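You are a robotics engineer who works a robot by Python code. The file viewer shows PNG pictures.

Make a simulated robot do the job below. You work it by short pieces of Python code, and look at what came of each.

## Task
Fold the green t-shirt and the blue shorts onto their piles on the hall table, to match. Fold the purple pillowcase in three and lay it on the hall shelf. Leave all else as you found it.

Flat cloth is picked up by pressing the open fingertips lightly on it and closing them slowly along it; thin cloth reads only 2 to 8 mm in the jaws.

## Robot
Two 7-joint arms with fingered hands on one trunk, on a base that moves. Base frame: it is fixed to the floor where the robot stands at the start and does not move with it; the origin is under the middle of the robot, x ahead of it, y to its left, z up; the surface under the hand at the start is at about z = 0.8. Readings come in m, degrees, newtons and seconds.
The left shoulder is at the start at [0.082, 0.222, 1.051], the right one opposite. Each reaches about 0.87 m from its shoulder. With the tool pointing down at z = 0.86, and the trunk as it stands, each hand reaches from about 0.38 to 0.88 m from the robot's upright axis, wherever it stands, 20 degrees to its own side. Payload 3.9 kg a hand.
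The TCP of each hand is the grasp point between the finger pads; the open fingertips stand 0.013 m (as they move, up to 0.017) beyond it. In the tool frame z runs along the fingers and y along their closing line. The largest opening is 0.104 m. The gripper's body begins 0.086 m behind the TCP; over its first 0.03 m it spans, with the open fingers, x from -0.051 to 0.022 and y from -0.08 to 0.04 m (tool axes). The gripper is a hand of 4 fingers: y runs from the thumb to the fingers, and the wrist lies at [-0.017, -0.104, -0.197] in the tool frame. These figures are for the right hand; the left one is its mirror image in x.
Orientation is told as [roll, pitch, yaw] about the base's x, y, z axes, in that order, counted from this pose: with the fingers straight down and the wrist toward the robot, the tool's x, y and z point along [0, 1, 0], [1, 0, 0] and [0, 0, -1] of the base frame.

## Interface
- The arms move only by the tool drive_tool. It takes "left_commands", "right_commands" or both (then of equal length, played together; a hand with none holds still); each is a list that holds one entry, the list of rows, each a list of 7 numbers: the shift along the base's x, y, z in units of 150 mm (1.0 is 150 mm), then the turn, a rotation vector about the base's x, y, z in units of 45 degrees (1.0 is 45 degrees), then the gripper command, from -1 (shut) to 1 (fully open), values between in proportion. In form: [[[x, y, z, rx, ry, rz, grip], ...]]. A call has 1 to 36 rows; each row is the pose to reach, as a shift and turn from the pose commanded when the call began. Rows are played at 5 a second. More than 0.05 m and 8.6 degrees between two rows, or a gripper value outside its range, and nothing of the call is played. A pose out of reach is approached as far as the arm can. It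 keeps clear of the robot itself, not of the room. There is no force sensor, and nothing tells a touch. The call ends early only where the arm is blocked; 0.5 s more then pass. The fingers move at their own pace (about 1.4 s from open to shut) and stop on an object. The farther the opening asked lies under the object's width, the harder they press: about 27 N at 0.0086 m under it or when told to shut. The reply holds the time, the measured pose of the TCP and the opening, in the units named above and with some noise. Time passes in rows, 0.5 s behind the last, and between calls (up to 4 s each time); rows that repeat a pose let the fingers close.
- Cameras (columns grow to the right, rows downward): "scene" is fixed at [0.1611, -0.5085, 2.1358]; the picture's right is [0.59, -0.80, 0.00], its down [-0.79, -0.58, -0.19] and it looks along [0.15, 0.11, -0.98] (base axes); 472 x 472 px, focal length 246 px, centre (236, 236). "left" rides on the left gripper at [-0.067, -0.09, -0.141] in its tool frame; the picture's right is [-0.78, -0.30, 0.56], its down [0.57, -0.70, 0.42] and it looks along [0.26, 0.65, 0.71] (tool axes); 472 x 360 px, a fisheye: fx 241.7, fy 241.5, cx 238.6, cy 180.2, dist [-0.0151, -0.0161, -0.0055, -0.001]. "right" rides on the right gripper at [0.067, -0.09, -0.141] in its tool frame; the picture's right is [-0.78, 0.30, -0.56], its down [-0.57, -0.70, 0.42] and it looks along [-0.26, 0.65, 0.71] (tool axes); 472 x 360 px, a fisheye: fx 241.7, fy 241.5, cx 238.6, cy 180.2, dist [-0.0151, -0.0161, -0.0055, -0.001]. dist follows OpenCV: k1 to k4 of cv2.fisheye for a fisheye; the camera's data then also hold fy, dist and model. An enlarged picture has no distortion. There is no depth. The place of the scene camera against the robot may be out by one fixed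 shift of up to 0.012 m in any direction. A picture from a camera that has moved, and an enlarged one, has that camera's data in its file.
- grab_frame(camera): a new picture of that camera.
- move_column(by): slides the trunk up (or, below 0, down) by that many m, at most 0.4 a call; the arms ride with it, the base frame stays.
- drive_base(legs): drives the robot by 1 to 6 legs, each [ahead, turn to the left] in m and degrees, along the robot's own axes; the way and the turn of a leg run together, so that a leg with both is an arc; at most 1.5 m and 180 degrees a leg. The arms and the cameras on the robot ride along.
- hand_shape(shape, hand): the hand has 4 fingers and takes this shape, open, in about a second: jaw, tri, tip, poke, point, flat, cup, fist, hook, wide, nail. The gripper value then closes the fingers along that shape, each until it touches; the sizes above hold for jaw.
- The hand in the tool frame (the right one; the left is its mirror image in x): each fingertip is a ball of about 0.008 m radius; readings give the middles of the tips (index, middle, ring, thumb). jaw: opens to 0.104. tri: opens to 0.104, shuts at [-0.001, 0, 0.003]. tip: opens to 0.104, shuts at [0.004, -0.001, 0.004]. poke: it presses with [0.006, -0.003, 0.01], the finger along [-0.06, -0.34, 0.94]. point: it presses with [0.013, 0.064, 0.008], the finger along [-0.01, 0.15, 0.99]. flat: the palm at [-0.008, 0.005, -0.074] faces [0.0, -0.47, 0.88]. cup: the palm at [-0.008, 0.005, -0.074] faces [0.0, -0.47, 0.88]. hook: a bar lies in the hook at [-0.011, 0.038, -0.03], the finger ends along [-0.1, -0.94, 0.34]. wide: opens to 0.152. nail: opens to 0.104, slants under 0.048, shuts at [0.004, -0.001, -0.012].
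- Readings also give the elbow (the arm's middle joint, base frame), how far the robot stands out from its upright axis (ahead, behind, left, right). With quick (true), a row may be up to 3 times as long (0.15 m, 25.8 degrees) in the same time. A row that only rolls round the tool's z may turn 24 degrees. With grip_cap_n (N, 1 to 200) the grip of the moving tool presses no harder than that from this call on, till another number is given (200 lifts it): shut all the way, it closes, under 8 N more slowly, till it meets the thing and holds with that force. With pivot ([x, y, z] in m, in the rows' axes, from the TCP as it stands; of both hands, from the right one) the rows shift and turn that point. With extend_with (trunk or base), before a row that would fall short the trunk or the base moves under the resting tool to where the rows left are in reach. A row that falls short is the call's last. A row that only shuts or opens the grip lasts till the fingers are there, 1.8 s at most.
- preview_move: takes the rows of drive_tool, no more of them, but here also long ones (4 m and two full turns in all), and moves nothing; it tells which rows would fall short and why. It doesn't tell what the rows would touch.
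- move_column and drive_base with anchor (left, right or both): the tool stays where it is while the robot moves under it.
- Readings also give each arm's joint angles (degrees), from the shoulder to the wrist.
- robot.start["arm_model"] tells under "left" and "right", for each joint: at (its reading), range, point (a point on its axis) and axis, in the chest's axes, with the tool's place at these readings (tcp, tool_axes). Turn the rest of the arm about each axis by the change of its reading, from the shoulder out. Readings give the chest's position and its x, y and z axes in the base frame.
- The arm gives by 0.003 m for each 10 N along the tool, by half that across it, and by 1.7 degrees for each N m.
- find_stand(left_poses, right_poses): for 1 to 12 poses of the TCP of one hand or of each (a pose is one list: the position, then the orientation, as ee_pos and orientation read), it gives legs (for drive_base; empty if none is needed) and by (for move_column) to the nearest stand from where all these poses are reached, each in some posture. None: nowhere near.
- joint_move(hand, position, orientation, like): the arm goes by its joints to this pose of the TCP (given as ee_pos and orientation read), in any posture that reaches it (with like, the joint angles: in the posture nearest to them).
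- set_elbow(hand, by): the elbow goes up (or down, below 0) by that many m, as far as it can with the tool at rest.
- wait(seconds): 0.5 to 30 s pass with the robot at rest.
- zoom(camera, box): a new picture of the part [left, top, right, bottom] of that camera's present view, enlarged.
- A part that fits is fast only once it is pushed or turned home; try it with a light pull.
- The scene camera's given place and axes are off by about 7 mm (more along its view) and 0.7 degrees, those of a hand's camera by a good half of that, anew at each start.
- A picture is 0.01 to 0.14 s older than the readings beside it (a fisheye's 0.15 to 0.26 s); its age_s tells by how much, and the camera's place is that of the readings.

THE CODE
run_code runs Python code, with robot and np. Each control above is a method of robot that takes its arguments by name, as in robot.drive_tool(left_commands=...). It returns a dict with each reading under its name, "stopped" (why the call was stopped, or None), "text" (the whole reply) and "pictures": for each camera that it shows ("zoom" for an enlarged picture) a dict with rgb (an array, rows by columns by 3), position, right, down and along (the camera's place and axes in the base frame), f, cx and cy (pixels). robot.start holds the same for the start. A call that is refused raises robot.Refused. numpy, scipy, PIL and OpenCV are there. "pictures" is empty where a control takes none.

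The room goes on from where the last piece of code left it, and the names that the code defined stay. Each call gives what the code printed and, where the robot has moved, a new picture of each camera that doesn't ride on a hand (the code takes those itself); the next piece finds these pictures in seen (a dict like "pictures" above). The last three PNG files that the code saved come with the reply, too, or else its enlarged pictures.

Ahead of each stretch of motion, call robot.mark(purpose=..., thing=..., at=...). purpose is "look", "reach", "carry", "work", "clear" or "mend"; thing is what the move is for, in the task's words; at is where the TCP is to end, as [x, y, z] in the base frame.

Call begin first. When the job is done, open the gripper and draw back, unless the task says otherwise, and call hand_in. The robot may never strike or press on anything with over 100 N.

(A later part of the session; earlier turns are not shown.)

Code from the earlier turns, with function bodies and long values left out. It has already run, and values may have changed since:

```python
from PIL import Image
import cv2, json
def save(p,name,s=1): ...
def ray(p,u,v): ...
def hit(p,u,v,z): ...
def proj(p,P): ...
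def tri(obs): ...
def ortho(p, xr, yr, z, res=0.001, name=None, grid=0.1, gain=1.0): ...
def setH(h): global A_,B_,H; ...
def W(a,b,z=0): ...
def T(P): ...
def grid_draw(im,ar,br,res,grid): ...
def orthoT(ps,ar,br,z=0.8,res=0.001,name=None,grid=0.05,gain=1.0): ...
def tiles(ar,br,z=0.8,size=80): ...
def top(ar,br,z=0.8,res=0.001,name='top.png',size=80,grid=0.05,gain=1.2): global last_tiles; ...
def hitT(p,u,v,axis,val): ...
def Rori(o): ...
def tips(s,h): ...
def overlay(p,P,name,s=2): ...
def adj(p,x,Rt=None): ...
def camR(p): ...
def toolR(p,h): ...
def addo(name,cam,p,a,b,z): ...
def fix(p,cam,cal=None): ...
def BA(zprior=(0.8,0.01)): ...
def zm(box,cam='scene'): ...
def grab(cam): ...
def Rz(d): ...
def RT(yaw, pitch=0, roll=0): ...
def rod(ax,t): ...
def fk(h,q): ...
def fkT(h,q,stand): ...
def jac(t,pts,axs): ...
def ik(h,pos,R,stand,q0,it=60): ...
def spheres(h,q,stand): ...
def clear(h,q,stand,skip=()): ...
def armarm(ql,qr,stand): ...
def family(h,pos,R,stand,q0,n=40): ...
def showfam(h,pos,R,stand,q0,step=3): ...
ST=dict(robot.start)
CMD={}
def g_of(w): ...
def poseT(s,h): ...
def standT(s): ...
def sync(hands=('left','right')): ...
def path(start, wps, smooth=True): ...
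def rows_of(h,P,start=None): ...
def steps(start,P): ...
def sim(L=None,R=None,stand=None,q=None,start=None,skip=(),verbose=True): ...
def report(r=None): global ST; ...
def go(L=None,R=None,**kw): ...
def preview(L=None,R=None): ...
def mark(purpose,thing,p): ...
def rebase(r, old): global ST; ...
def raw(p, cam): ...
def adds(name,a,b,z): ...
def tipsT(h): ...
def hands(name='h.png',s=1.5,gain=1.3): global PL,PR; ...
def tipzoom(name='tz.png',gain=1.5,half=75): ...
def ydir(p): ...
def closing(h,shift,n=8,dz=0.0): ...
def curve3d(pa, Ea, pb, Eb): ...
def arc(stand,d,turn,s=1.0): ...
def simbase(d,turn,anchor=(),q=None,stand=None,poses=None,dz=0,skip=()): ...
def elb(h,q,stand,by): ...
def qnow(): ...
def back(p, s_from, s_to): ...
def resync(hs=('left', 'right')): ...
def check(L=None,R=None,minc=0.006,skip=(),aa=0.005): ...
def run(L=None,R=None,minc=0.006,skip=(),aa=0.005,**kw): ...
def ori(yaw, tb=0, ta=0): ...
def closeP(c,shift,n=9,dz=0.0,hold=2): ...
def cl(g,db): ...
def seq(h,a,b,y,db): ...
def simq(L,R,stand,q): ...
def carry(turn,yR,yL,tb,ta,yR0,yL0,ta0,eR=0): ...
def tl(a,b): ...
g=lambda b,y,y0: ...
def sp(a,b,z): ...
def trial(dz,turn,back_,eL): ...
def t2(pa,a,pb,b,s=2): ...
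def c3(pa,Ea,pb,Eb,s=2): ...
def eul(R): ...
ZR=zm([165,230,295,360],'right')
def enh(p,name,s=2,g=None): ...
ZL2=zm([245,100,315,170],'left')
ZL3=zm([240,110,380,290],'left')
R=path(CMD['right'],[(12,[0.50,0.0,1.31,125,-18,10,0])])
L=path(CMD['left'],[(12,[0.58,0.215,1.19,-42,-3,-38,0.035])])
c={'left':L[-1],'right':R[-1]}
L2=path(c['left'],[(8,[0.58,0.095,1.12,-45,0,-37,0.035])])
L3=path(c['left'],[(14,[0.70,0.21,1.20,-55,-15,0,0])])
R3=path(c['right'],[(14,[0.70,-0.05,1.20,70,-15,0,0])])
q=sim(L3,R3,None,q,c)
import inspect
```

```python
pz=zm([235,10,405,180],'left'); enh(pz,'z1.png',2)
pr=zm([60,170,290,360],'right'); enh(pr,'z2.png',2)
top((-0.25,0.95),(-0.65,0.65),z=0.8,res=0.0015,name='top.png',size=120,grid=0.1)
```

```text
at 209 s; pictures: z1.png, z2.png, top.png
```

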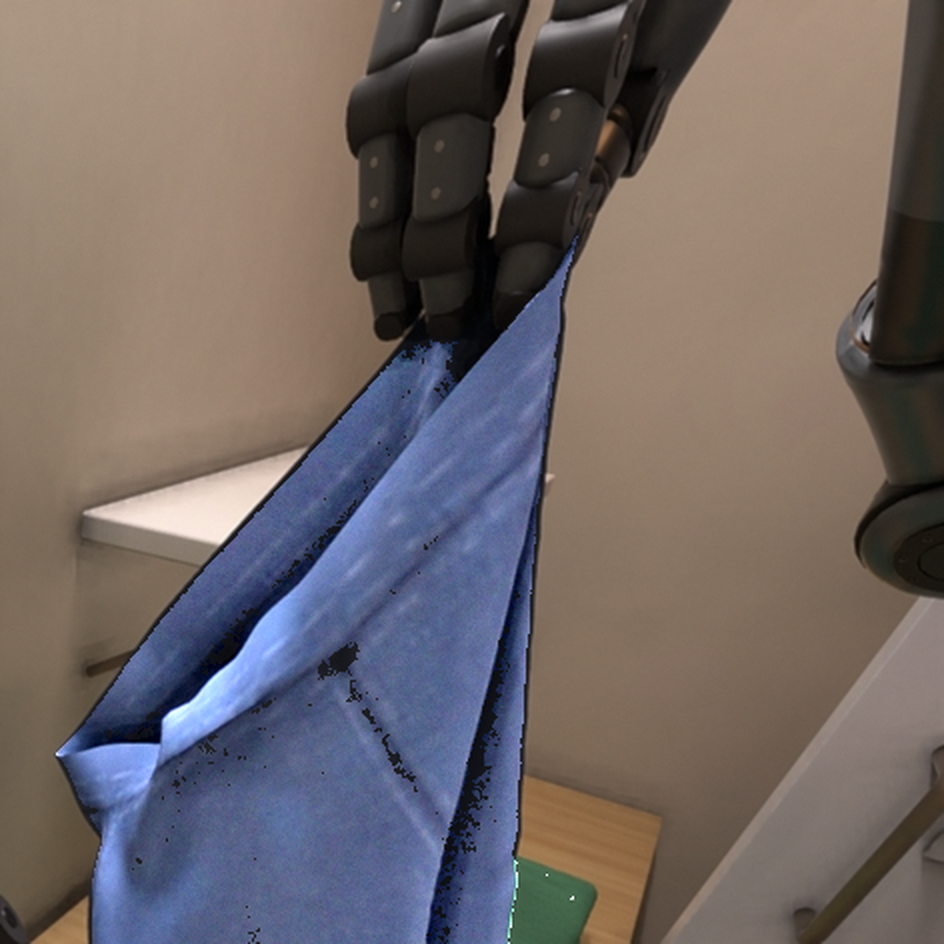

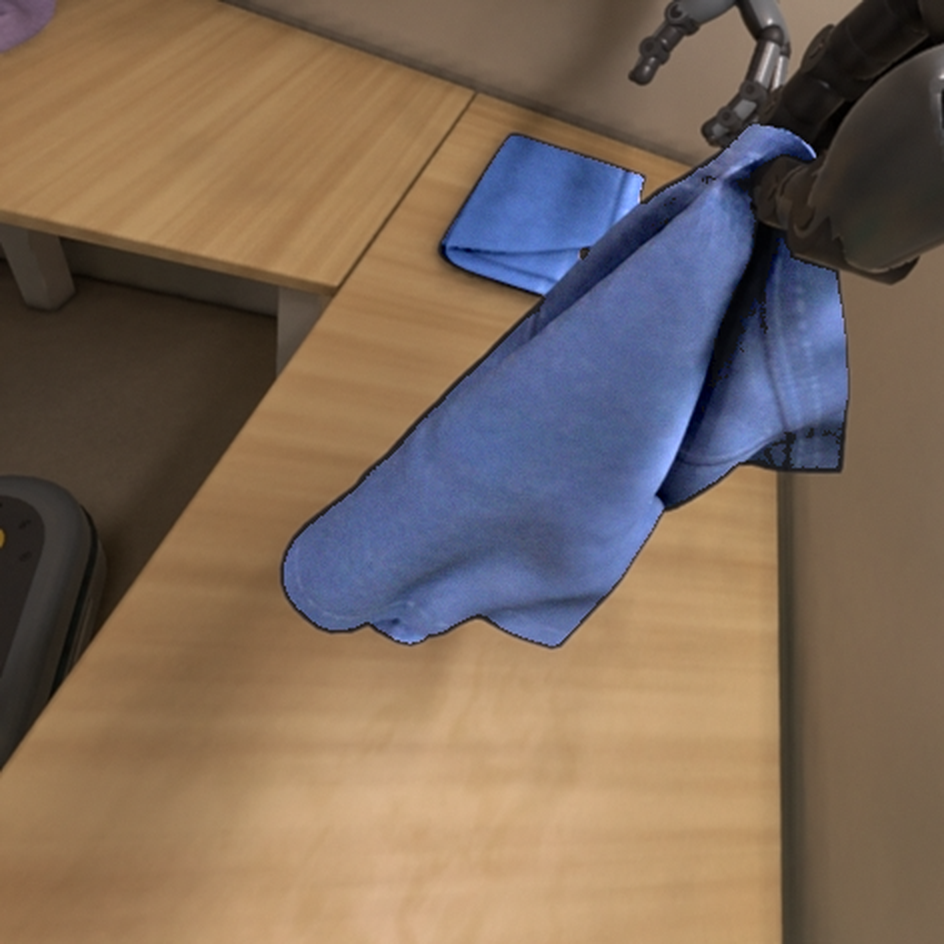

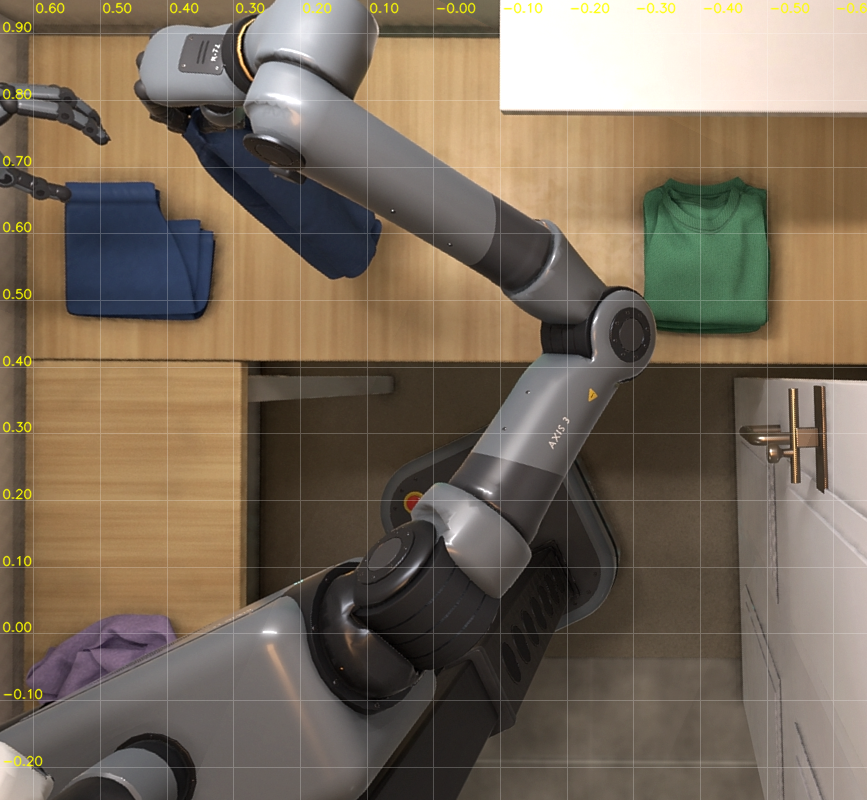

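```python
R=path(CMD['right'],[(12,[0.50,0.0,1.31,125,-18,10,0])])
L=path(CMD['left'],[(12,[0.58,0.215,1.19,-42,-3,-38,0.035])])
mark('reach','blue shorts',L[-1])
run(L,R)
hands('h.png')
```

```text
left n 12 step (0.01, 0.9) err 0.0003 clear (0.111, 'wrist-lwall', 0) marg (36, 'j6', 0) q [ 66  31 -46  71 113 -76 -12] elb [0.24 0.43 1.31]
  right n 12 step (0.017, 5.8) err 0.0002 clear (0.129, 'upper-bolt', 3) marg (5, 'j6', 11) q [  29   51   11  114  128 -110  -32] elb [ 0.43 -0.29  1.24]
  arm-arm (0.194, 'fing-fing', 8)
t 211.5 stand [3.9000e-02 1.2000e-02 2.5338e+01 1.3800e+00]
  left [0.5788 0.2128 1.1878] [-41.9  -3.1 -38.3] dev [-1.2 -2.2 -2.2] w 0.037 q [ 66  31 -47  70 114 -75 -13] elb [0.23 0.43 1.31] (0.136, 'upper-lwall')
  right [ 0.4974 -0.002   1.311 ] [124.9 -18.4  10.3] dev [-2.6 -2.   1. ] w 0.0032 q [  28   60    7  113  133 -103  -37] elb [ 0.42 -0.32  1.27] (0.099, 'upper-bolt')
at 212 s; pictures: scene, h.png
```

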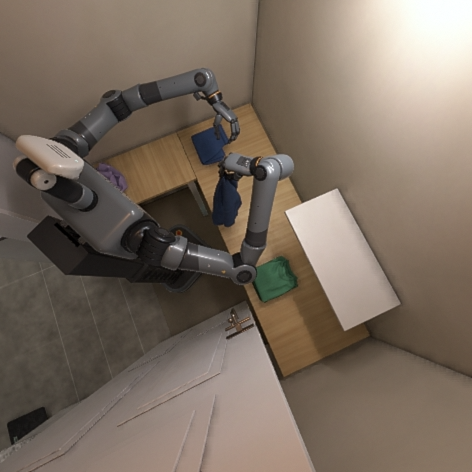

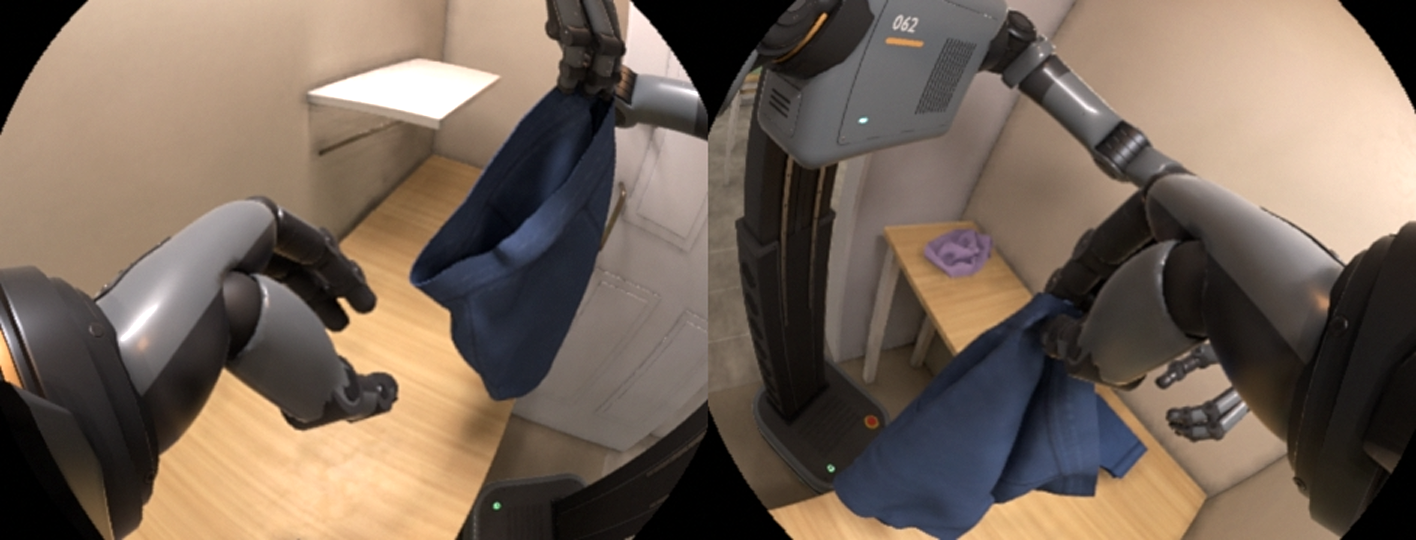

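```python
pA=zm([260,130,390,260],'left'); enh(pA,'z1.png',2)
pB=zm([205,240,305,340],'right'); enh(pB,'z2.png',2)
pS=zm([200,140,260,200],'scene'); save(pS,'z3.png',2)
print(pA['rgb'].shape,pB['rgb'].shape,pS['rgb'].shape)
print(tipsT('left'),tipsT('right'))
```

```text
(472, 472, 3) (472, 472, 3) (472, 472, 3)
[[0.5912 0.1889 1.1923]
 [0.6024 0.1995 1.1785]
 [0.6158 0.2136 1.1685]
 [0.5581 0.2295 1.1846]] [[ 4.8530e-01  9.0000e-04  1.3116e+00]
 [ 4.9980e-01  1.2200e-02  1.3097e+00]
 [ 5.1820e-01  1.9200e-02  1.3071e+00]
 [ 4.9840e-01 -3.9000e-03  1.3104e+00]]
at 213 s; pictures: z1.png, z2.png, z3.png
```

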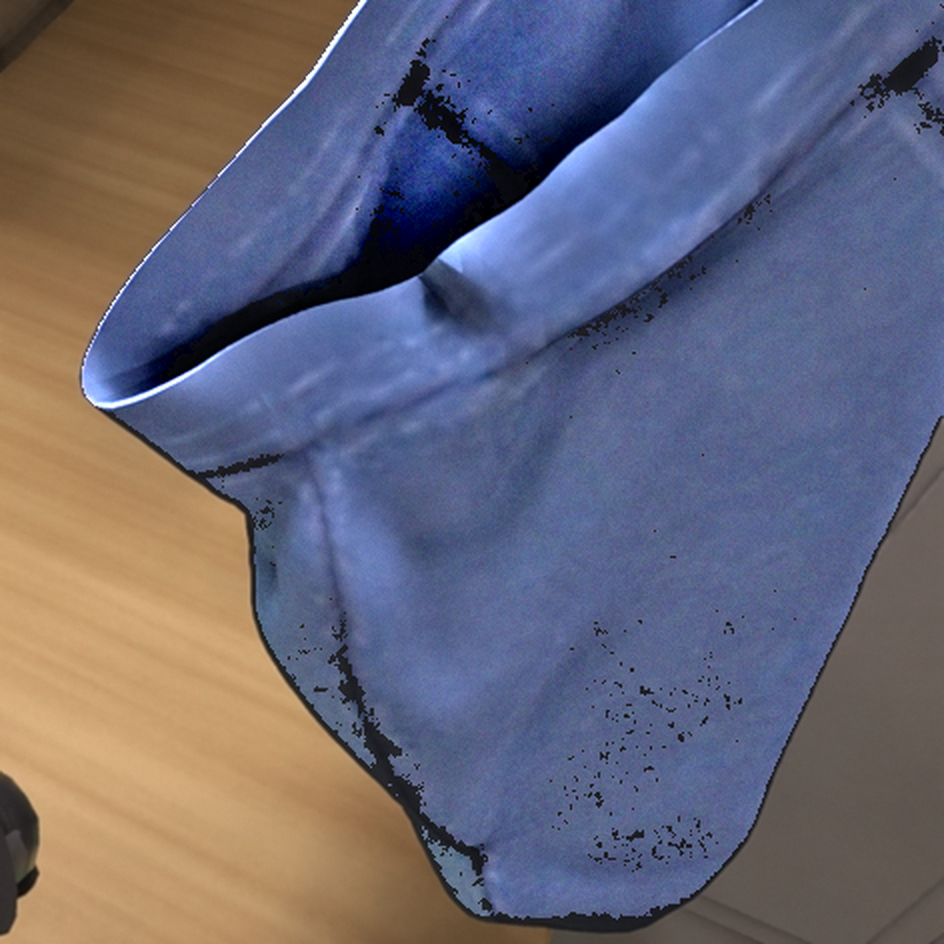

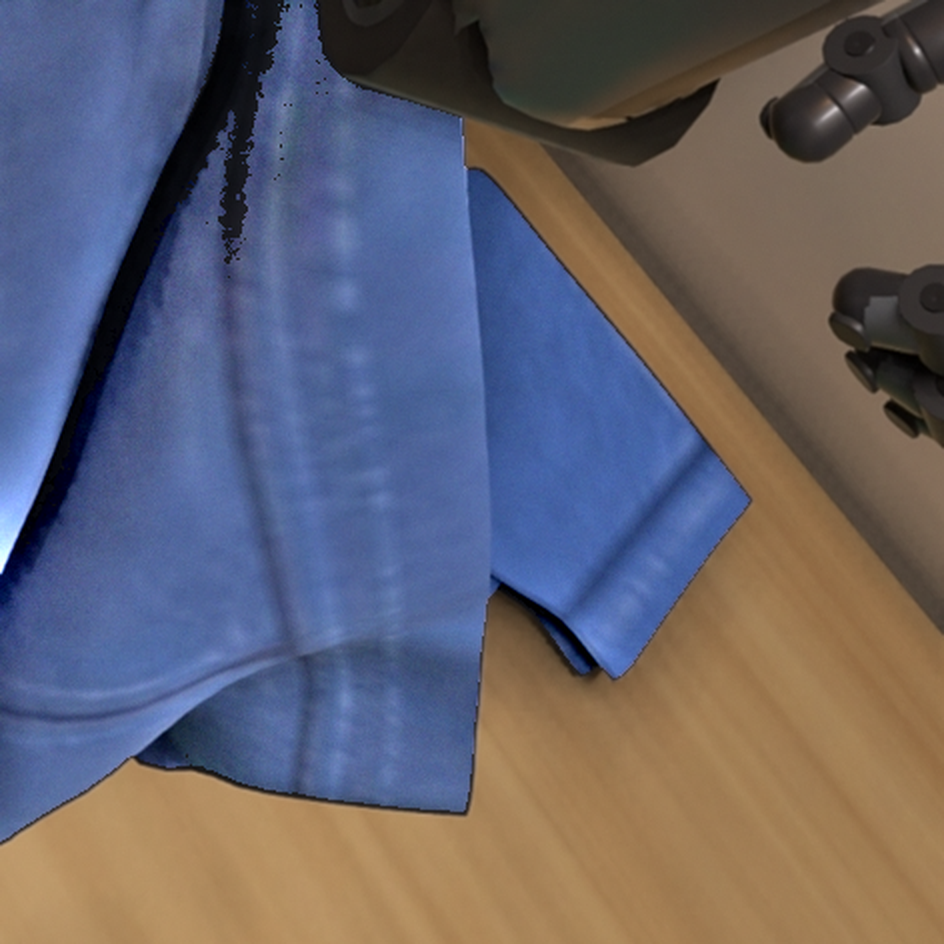

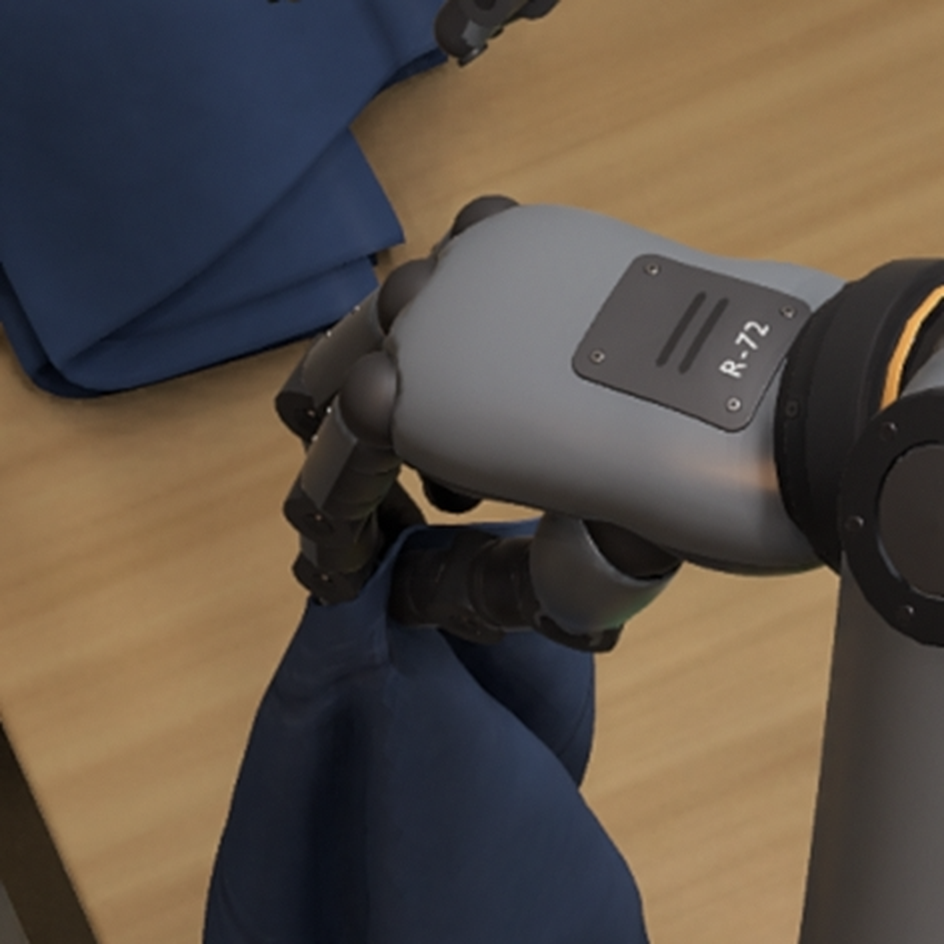

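```python
def movecam(p,from_pose,to_pose):
    # carry a picture's camera along with a rigid move of the held cloth (table-frame poses)
    d=to_pose[3]-from_pose[3]; Rm=Rz(d); q=dict(p)
    q['position']=np.array(W(*(Rm@(T(np.array(p['position']))-np.array(from_pose[:3]))+np.array(to_pose[:3]))))
    for k in('right','down','along'): q[k]=Rm@np.array(p[k])
    return q
pzm=movecam(pz,[0.6205,0.069,1.3187,78],[0.4974,-0.002,1.311,124.9])
print('pleat',t2(pzm,(165,715),pA,(440,258)))
print('pleat low',t2(pzm,(160,745),pA,(422,278)))
print('tip L-R',t2(pA,(100,403),pB,(467,812)), t2(pzm,(58,752),pB,(467,812)), t2(pA,(85,385),pB,(467,812)))
print('centre seam far',t2(pA,(405,100),pB,(300,655)))
print('centre seam near',t2(pA,(905,75),pzm,(340,660)))
EA=[(85,380),(110,405),(160,388),(200,365),(245,335),(300,311),(360,295),(420,277)]
Ez=[(55,752),(70,750),(90,746),(115,744),(140,744),(160,745)]
rim=c3(pA,EA,pzm,Ez)
EA2=[(200,473),(250,462),(315,445),(380,415),(450,385),(520,358)]
Ez2=[(85,808),(105,812),(125,806),(145,790),(160,770),(185,755)]
low=c3(pA,EA2,pzm,Ez2)
EA3=[(85,380),(100,325),(130,280),(175,225),(230,160),(300,85),(355,5)]
far=c3(pA,EA3,pB,[(467,812),(478,690),(490,570),(485,420),(475,290),(466,170),(463,120)])
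print(T(np.array(pA['position'])))
```

```text
pleat (array([0.536, 0.06 , 1.165]), 0.0009)
pleat low (array([0.538, 0.058, 1.154]), 0.0041)
tip L-R (array([0.598, 0.088, 1.12 ]), 0.006) (array([0.605, 0.093, 1.113]), 0.001) (array([0.6  , 0.087, 1.122]), 0.0036)
centre seam far (array([0.558, 0.034, 1.183]), 0.0031)
centre seam near (array([0.475, 0.025, 1.212]), 0.0005)
[[0.598 0.082 1.118]
 [0.589 0.09  1.121]
 [0.58  0.085 1.127]
 [0.574 0.078 1.132]
 [0.568 0.067 1.135]
 [0.56  0.057 1.139]
 [0.549 0.056 1.146]
 [0.538 0.058 1.154]] [0.    0.013 0.025 0.035 0.047 0.061 0.074 0.088]
[[0.568 0.077 1.099]
 [0.559 0.073 1.105]
 [0.546 0.07  1.114]
 [0.536 0.066 1.127]
 [0.525 0.065 1.14 ]
 [0.515 0.063 1.152]] [0.    0.012 0.028 0.044 0.062 0.077]
[[0.594 0.094 1.13 ]
 [0.597 0.083 1.137]
 [0.594 0.078 1.147]
 [0.588 0.072 1.161]
 [0.581 0.066 1.177]
 [0.572 0.061 1.195]
 [0.568 0.052 1.21 ]] [0.    0.013 0.025 0.041 0.059 0.08  0.098]
[0.52739354 0.30769092 1.33948192]
at 213 s; pictures: none, as the robot has not moved
```

```python
def crop(p,box,s,name,gain=3.0):
    im=np.asarray(p['rgb']).astype(float)[box[1]:box[3],box[0]:box[2]]
    im=cv2.resize(im,None,fx=s,fy=s,interpolation=cv2.INTER_CUBIC)
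    y=im.mean(2); lo,hi=np.percentile(y[im[...,2]>im[...,0]+5],[2,99]); y=np.clip((y-lo)/(hi-lo),0,1)*255
    Image.fromarray(y.astype(np.uint8)).save(name)
crop(pz,(15,335,135,472),7,'c1.png')
pA2=zm([268,165,338,235],'left'); crop(pA2,(0,0,472,472),2,'c2.png')
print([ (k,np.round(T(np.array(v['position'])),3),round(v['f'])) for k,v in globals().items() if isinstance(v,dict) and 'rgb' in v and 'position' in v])
```

```text
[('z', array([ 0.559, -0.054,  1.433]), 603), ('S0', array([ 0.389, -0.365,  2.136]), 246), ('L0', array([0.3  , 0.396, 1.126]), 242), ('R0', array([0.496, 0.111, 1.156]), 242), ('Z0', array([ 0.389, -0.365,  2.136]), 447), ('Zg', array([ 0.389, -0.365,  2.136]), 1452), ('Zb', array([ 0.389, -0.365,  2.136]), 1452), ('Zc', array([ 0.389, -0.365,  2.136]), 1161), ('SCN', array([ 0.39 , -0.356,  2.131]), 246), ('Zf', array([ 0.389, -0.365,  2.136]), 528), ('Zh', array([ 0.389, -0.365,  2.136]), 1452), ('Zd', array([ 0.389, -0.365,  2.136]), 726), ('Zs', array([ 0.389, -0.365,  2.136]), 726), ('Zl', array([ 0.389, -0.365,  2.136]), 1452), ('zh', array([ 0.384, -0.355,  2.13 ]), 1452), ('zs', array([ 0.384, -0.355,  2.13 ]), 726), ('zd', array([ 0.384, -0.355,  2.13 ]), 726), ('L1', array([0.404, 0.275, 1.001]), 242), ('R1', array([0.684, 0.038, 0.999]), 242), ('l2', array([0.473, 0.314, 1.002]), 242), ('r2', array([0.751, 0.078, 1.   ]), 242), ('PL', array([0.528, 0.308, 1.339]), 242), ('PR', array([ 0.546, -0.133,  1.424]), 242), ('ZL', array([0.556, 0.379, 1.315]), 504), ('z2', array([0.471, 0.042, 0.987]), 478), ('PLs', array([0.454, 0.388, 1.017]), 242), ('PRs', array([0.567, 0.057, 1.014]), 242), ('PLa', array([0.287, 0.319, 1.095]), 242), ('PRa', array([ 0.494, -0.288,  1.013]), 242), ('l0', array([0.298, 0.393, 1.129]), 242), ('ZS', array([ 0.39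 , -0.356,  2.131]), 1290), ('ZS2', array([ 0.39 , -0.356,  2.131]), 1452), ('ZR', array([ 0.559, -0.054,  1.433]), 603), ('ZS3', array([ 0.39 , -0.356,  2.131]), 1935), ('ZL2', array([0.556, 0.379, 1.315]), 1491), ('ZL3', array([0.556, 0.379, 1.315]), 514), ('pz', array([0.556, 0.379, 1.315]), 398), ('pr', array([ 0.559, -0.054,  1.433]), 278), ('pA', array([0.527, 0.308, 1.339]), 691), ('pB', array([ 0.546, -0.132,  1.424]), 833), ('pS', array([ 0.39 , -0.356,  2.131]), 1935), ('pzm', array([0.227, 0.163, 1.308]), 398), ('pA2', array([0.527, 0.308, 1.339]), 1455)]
at 213 s; pictures: c1.png, c2.png
```

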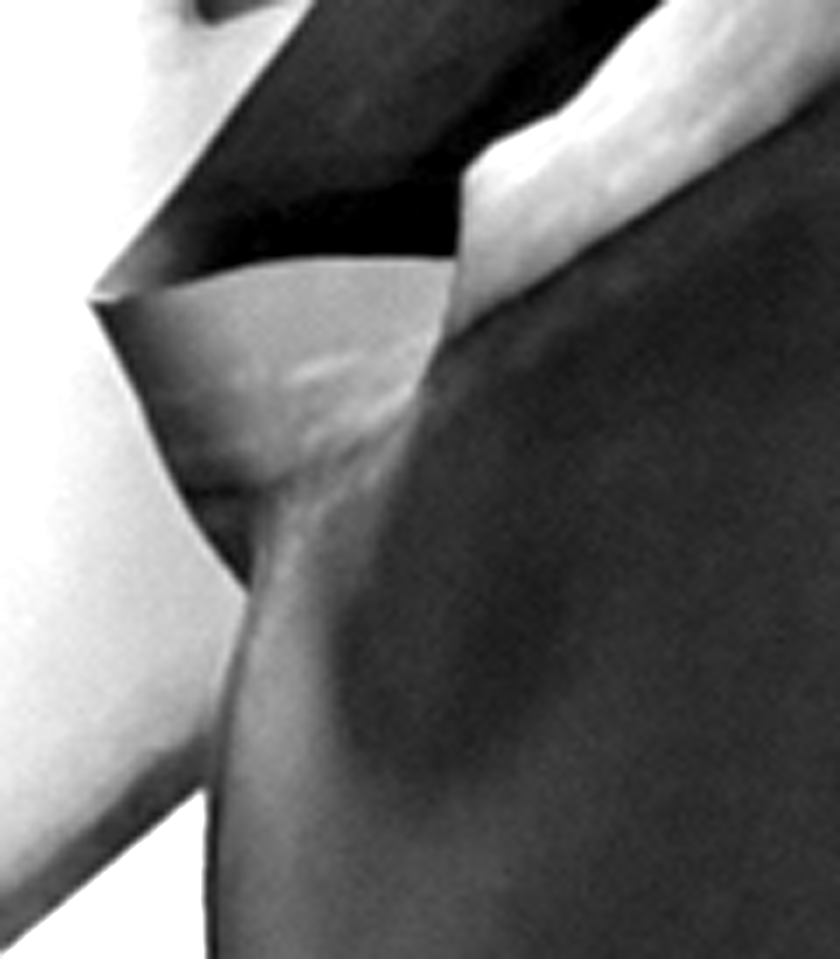

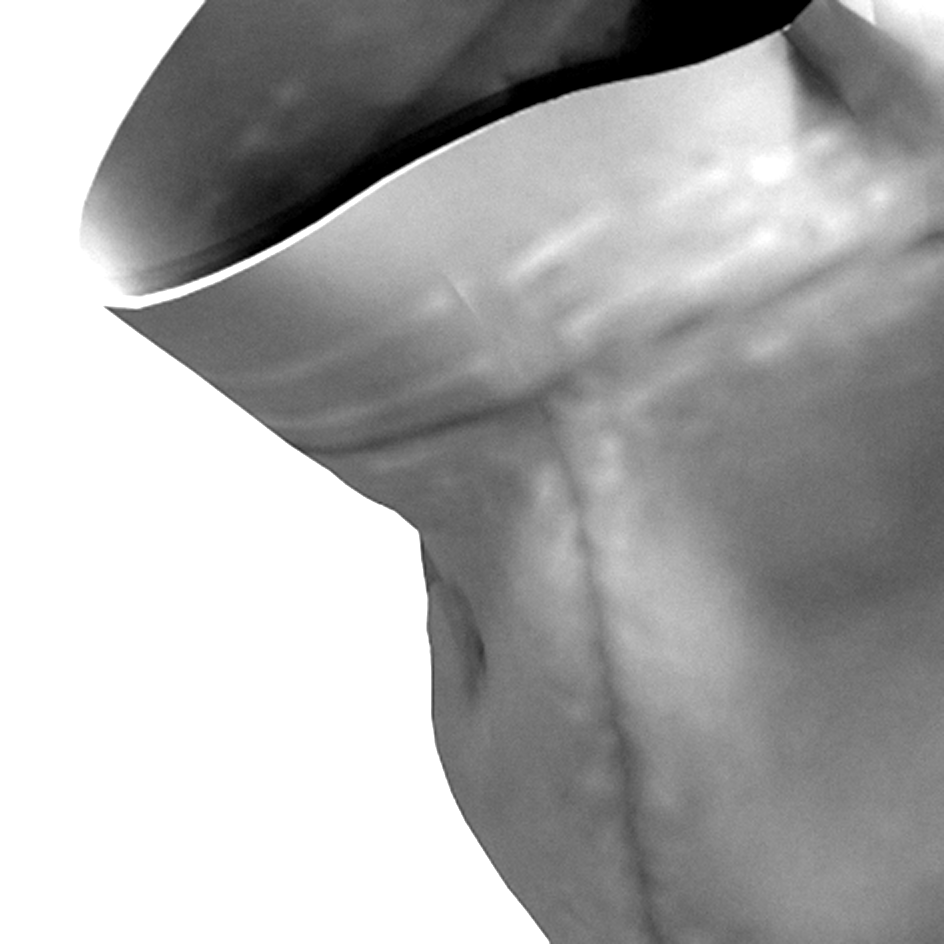

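```python
def c1px(u,v): return (2*(15+(u+0.5)/7-0.5),2*(335+(v+0.5)/7-0.5))
for nm,a,b in [('junction',(278,485),(540,400)),('streak0',(290,378),(510,278)),('streak1',(358,360),(605,218)),('S4top',(232,268),(375,188)),('tip',(95,300),(110,303)),('mid',(330,256),(570,95))]:
    print(nm,t2(pzm,c1px(*a),pA2,b))
ZL2m=movecam(ZL2,[0.6205,0.069,1.3187,78],[0.4974,-0.002,1.311,124.9])
crop(ZL2,(0,0,472,472),2,'c1.png')
```

```text
junction (array([0.548, 0.075, 1.114]), 0.0017)
streak0 (array([0.555, 0.074, 1.127]), 0.0021)
streak1 (array([0.548, 0.067, 1.133]), 0.0021)
S4top (array([0.569, 0.08 , 1.136]), 0.0027)
tip (array([0.59 , 0.094, 1.121]), 0.0028)
mid (array([0.555, 0.07 , 1.147]), 0.0041)
at 213 s; pictures: c1.png
```

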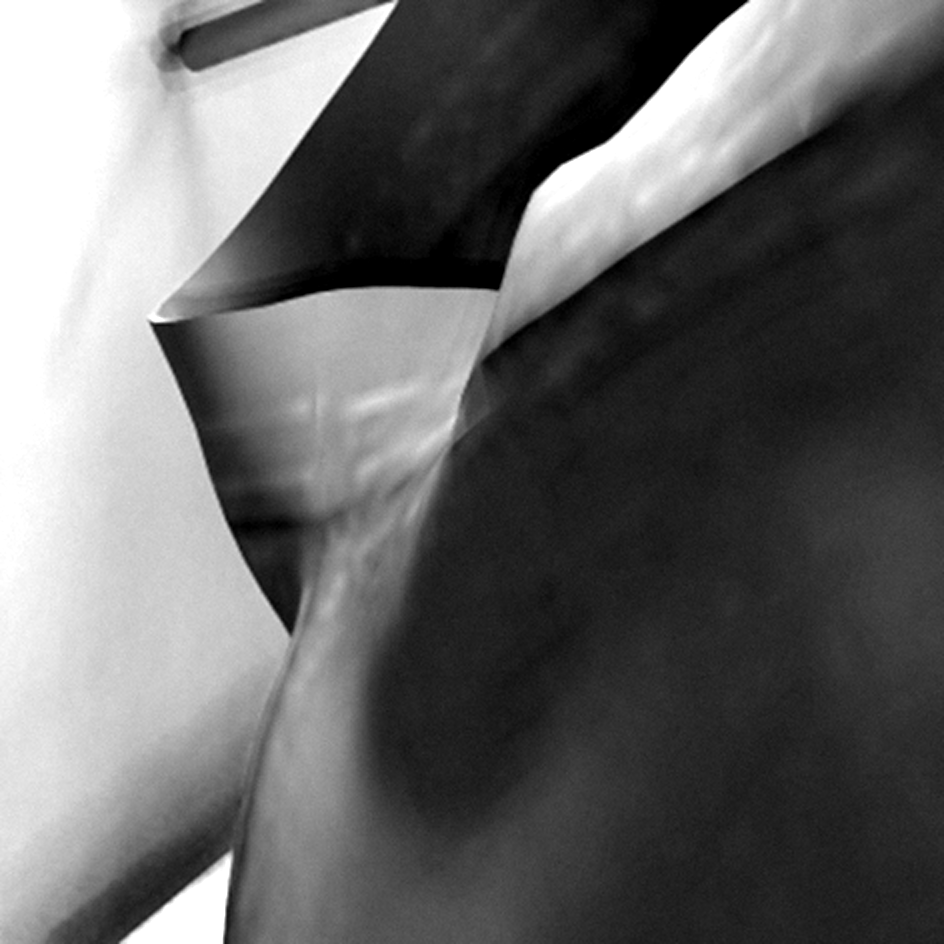

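```python
G=np.array([0.556,0.0765,1.122]); og=[-58,3,-28]; Rg=RT(*og)
print(np.round(Rg.T,2))
Pg=G-0.009*Rg[:,1]; Ppre=Pg-0.042*Rg[:,2]
print(Pg,Ppre)
L=path(CMD['left'],[(5,[0.585,0.13,1.185,-53,1,-31,0.028]),(4,[*Ppre,*og,0.028])])
sim(L,None)
L2=np.vstack([L,path(L[-1],[(5,[*Pg,*og,0.028])])]); sim(L2,None)
```

```text
[[ 0.74  0.49 -0.47]
 [ 0.53 -0.85 -0.05]
 [-0.42 -0.21 -0.88]]
[0.55123726 0.08412197 1.12247102] [0.56898739 0.09292491 1.159504  ]
  left n 9 step (0.022, 3.5) err 0.0003 clear (0.138, 'upper-lwall', 0) marg (38, 'j6', 4) q [ 74  18 -56  69 106 -75 -15] elb [0.28 0.37 1.32]
  arm-arm (0.095, 'cam-fing', 8)
  left n 14 step (0.022, 3.5) err 0.0003 clear (0.138, 'upper-lwall', 0) marg (38, 'j6', 4) q [ 70  19 -59  74 104 -71 -14] elb [0.27 0.37 1.3 ]
  arm-arm (0.093, 'wrist-fing', 13)
at 213 s; pictures: none, as the robot has not moved
```

```python
mark('reach','blue shorts',Pg)
run(L,None)
hands('h.png')
pC=zm([195,180,345,330],'left'); save({'rgb':np.clip(pC['rgb']*1.8,0,255)},'z1.png',2)
pD=zm([215,235,315,335],'right'); save({'rgb':np.clip(pD['rgb']*1.8,0,255)},'z2.png',2)
print(tipsT('left'))
```

```text
left n 9 step (0.022, 3.5) err 0.0003 clear (0.138, 'upper-lwall', 0) marg (38, 'j6', 4) q [ 74  18 -56  69 106 -75 -15] elb [0.28 0.37 1.32]
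  arm-arm (0.095, 'cam-fing', 8)
t 214.7 stand [3.8000e-02 1.2000e-02 2.5338e+01 1.3790e+00]
  left [0.5671 0.0925 1.1608] [-58.3   3.1 -28. ] dev [-1.9 -0.5  1.3] w 0.0273 q [ 74  17 -57  69 106 -75 -15] elb [0.28 0.37 1.32] (0.204, 'upper-lwall')
  right [ 0.4987 -0.0014  1.3112] [124.8 -18.4  10.3] dev [-1.3 -1.4  1.2] w 0.0032 q [  28   60    7  113  133 -103  -37] elb [ 0.42 -0.32  1.27] (0.1, 'upper-bolt')
[[0.5702 0.0685 1.1603]
 [0.5846 0.079  1.1502]
 [0.6014 0.089  1.1447]
 [0.5537 0.1106 1.1591]]
at 216 s; pictures: scene, h.png, z1.png, z2.png
```

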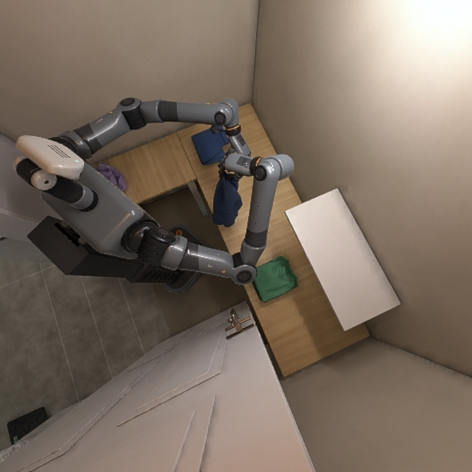

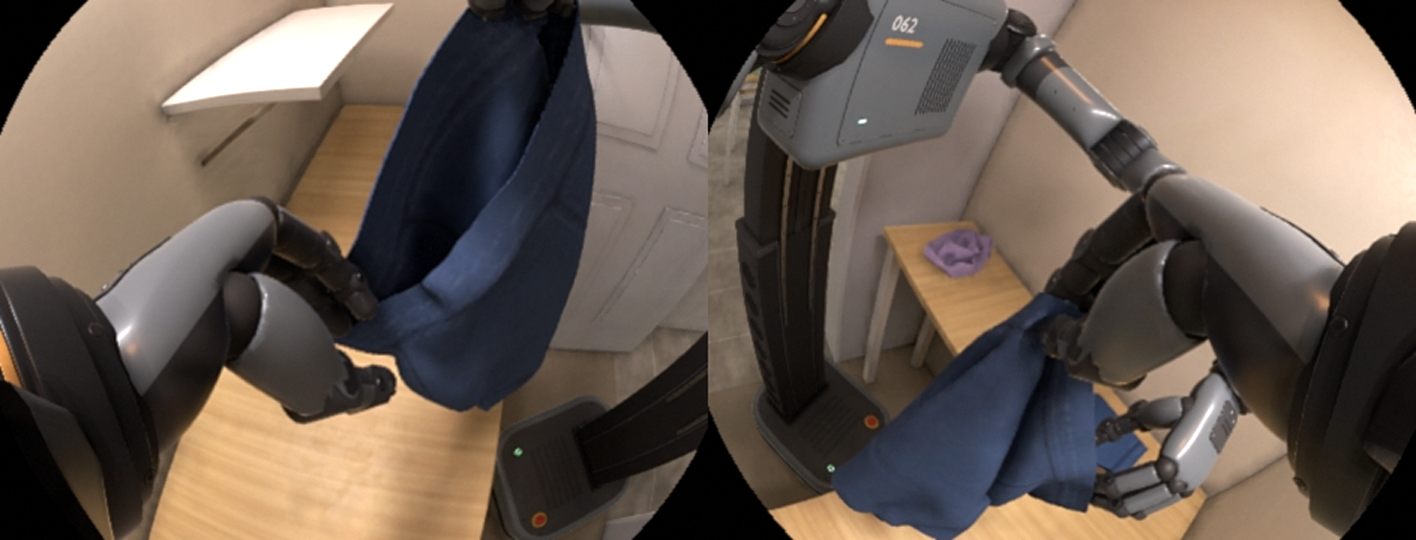

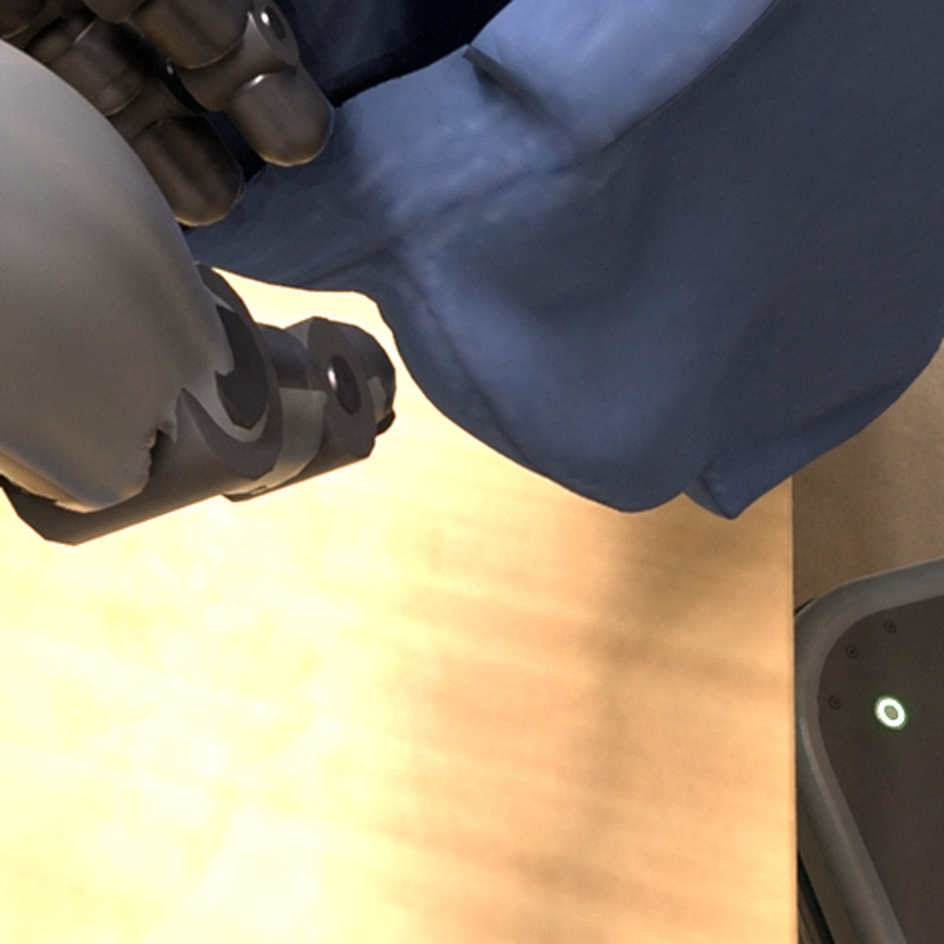

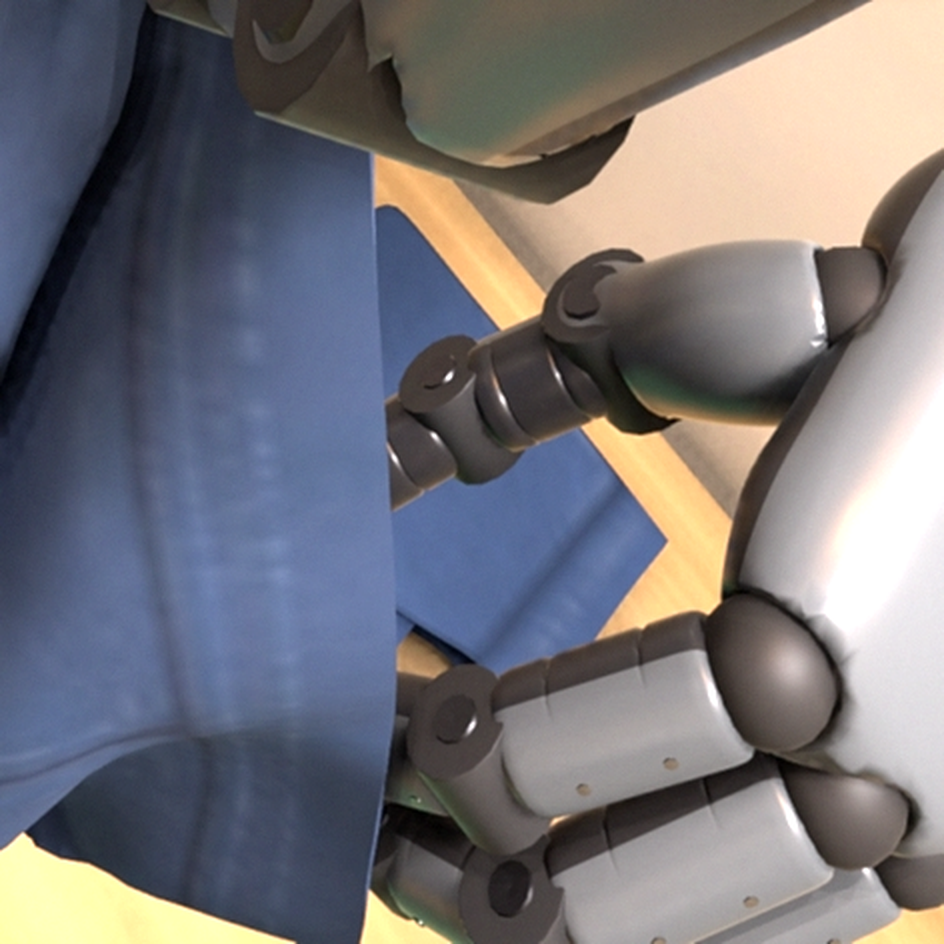

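```python
print('junction',t2(pC,(398,243),pA2,(540,400)),t2(pC,(398,243),ZL2m,(330,520)))
print('pleat',t2(pC,(468,50),pA,(440,258)),t2(pC,(468,50),ZL2m,(535,190)))
print('streak',t2(pC,(385,180),ZL2m,(375,403)))
rim=c3(pC,[(190,230),(250,180),(340,105),(390,80),(440,62)],ZL2m,[(152,320),(200,315),(260,303),(330,290),(400,286),(498,290)])
rim2=c3(pC,[(190,230),(250,180),(340,105),(390,80),(440,62)],pA2,[(105,305),(140,305),(250,262),(375,188),(480,130),(570,95),(700,62),(785,30)])
tp=tipsT('left')
for X in list(tp)+[G,np.array([0.567,0.077,1.135])]:
    u,v=proj(pC,np.array(W(*X))); print(np.round(X,3),np.round([2*u,2*v]), 'tool',np.round(Rg.T@(X-np.array([0.5671,0.0925,1.1608])),3))
for X in list(rim)+list(rim2): print(np.round(Rg.T@(X-np.array([0.5671,0.0925,1.1608])),3))
```

```text
junction (array([0.551, 0.064, 1.105]), 0.0015) (array([0.551, 0.068, 1.116]), 0.0005)
pleat (array([0.539, 0.055, 1.163]), 0.0021) (array([0.541, 0.054, 1.164]), 0.0015)
streak (array([0.554, 0.064, 1.131]), 0.0002)
[[0.588 0.078 1.126]
 [0.578 0.07  1.134]
 [0.563 0.056 1.142]
 [0.555 0.052 1.146]
 [0.546 0.052 1.151]] [0.    0.015 0.037 0.047 0.057]
[[0.597 0.064 1.094]
 [0.587 0.05  1.095]
 [0.567 0.043 1.121]
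 [0.557 0.043 1.132]
 [0.547 0.042 1.14 ]] [0.    0.017 0.05  0.065 0.078]
[0.57  0.068 1.16 ] [276. 103.] tool [-0.009  0.022  0.004]
[0.585 0.079 1.15 ] [185. 175.] tool [0.011 0.021 0.005]
[0.601 0.089 1.145] [ 81. 226.] tool [0.031 0.022 0.   ]
[0.554 0.111 1.159] [322. 373.] tool [-0.    -0.022  0.003]
[0.556 0.076 1.122] [362. 263.] tool [0.002 0.01  0.042]
[0.567 0.077 1.135] [297. 223.] tool [0.004 0.014 0.026]
[0.024 0.025 0.025]
[0.009 0.026 0.024]
[-0.012  0.03   0.026]
[-0.022  0.029  0.027]
[-0.031  0.024  0.026]
[0.039 0.044 0.052]
[0.025 0.05  0.058]
[-0.006  0.044  0.045]
[-0.018  0.038  0.04 ]
[-0.029  0.033  0.037]
at 216 s; pictures: none, as the robot has not moved
```

```python
pC=zm([190,110,340,260],'left'); save({'rgb':np.clip(pC['rgb']*2.2,0,255)},'z1.png',2)
pD=zm([205,262,303,360],'right'); save({'rgb':np.clip(pD['rgb']*1.8,0,255)},'z2.png',2)
pS=zm([205,140,255,190],'scene'); save({'rgb':np.clip(pS['rgb']*1.8,0,255)},'z3.png',2)
for X in list(tp)+[np.array([0.608,0.087,1.117])]:
    print(np.round(X,3),[np.round(2*np.array(proj(p,np.array(W(*X))))) for p in(pC,pD,pS)])
```

```text
[0.57  0.068 1.16 ] [array([311., 557.]), array([401., 416.]), array([601., 605.])]
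[0.585 0.079 1.15 ] [array([206., 640.]), array([454., 472.]), array([640., 561.])]
[0.601 0.089 1.145] [array([ 85., 699.]), array([524., 529.]), array([689., 506.])]
[0.554 0.111 1.159] [array([364., 868.]), array([464., 223.]), array([458., 477.])]
[0.608 0.087 1.117] [array([ 91., 758.]), array([466., 616.]), array([717., 557.])]
at 216 s; pictures: z1.png, z2.png, z3.png
```

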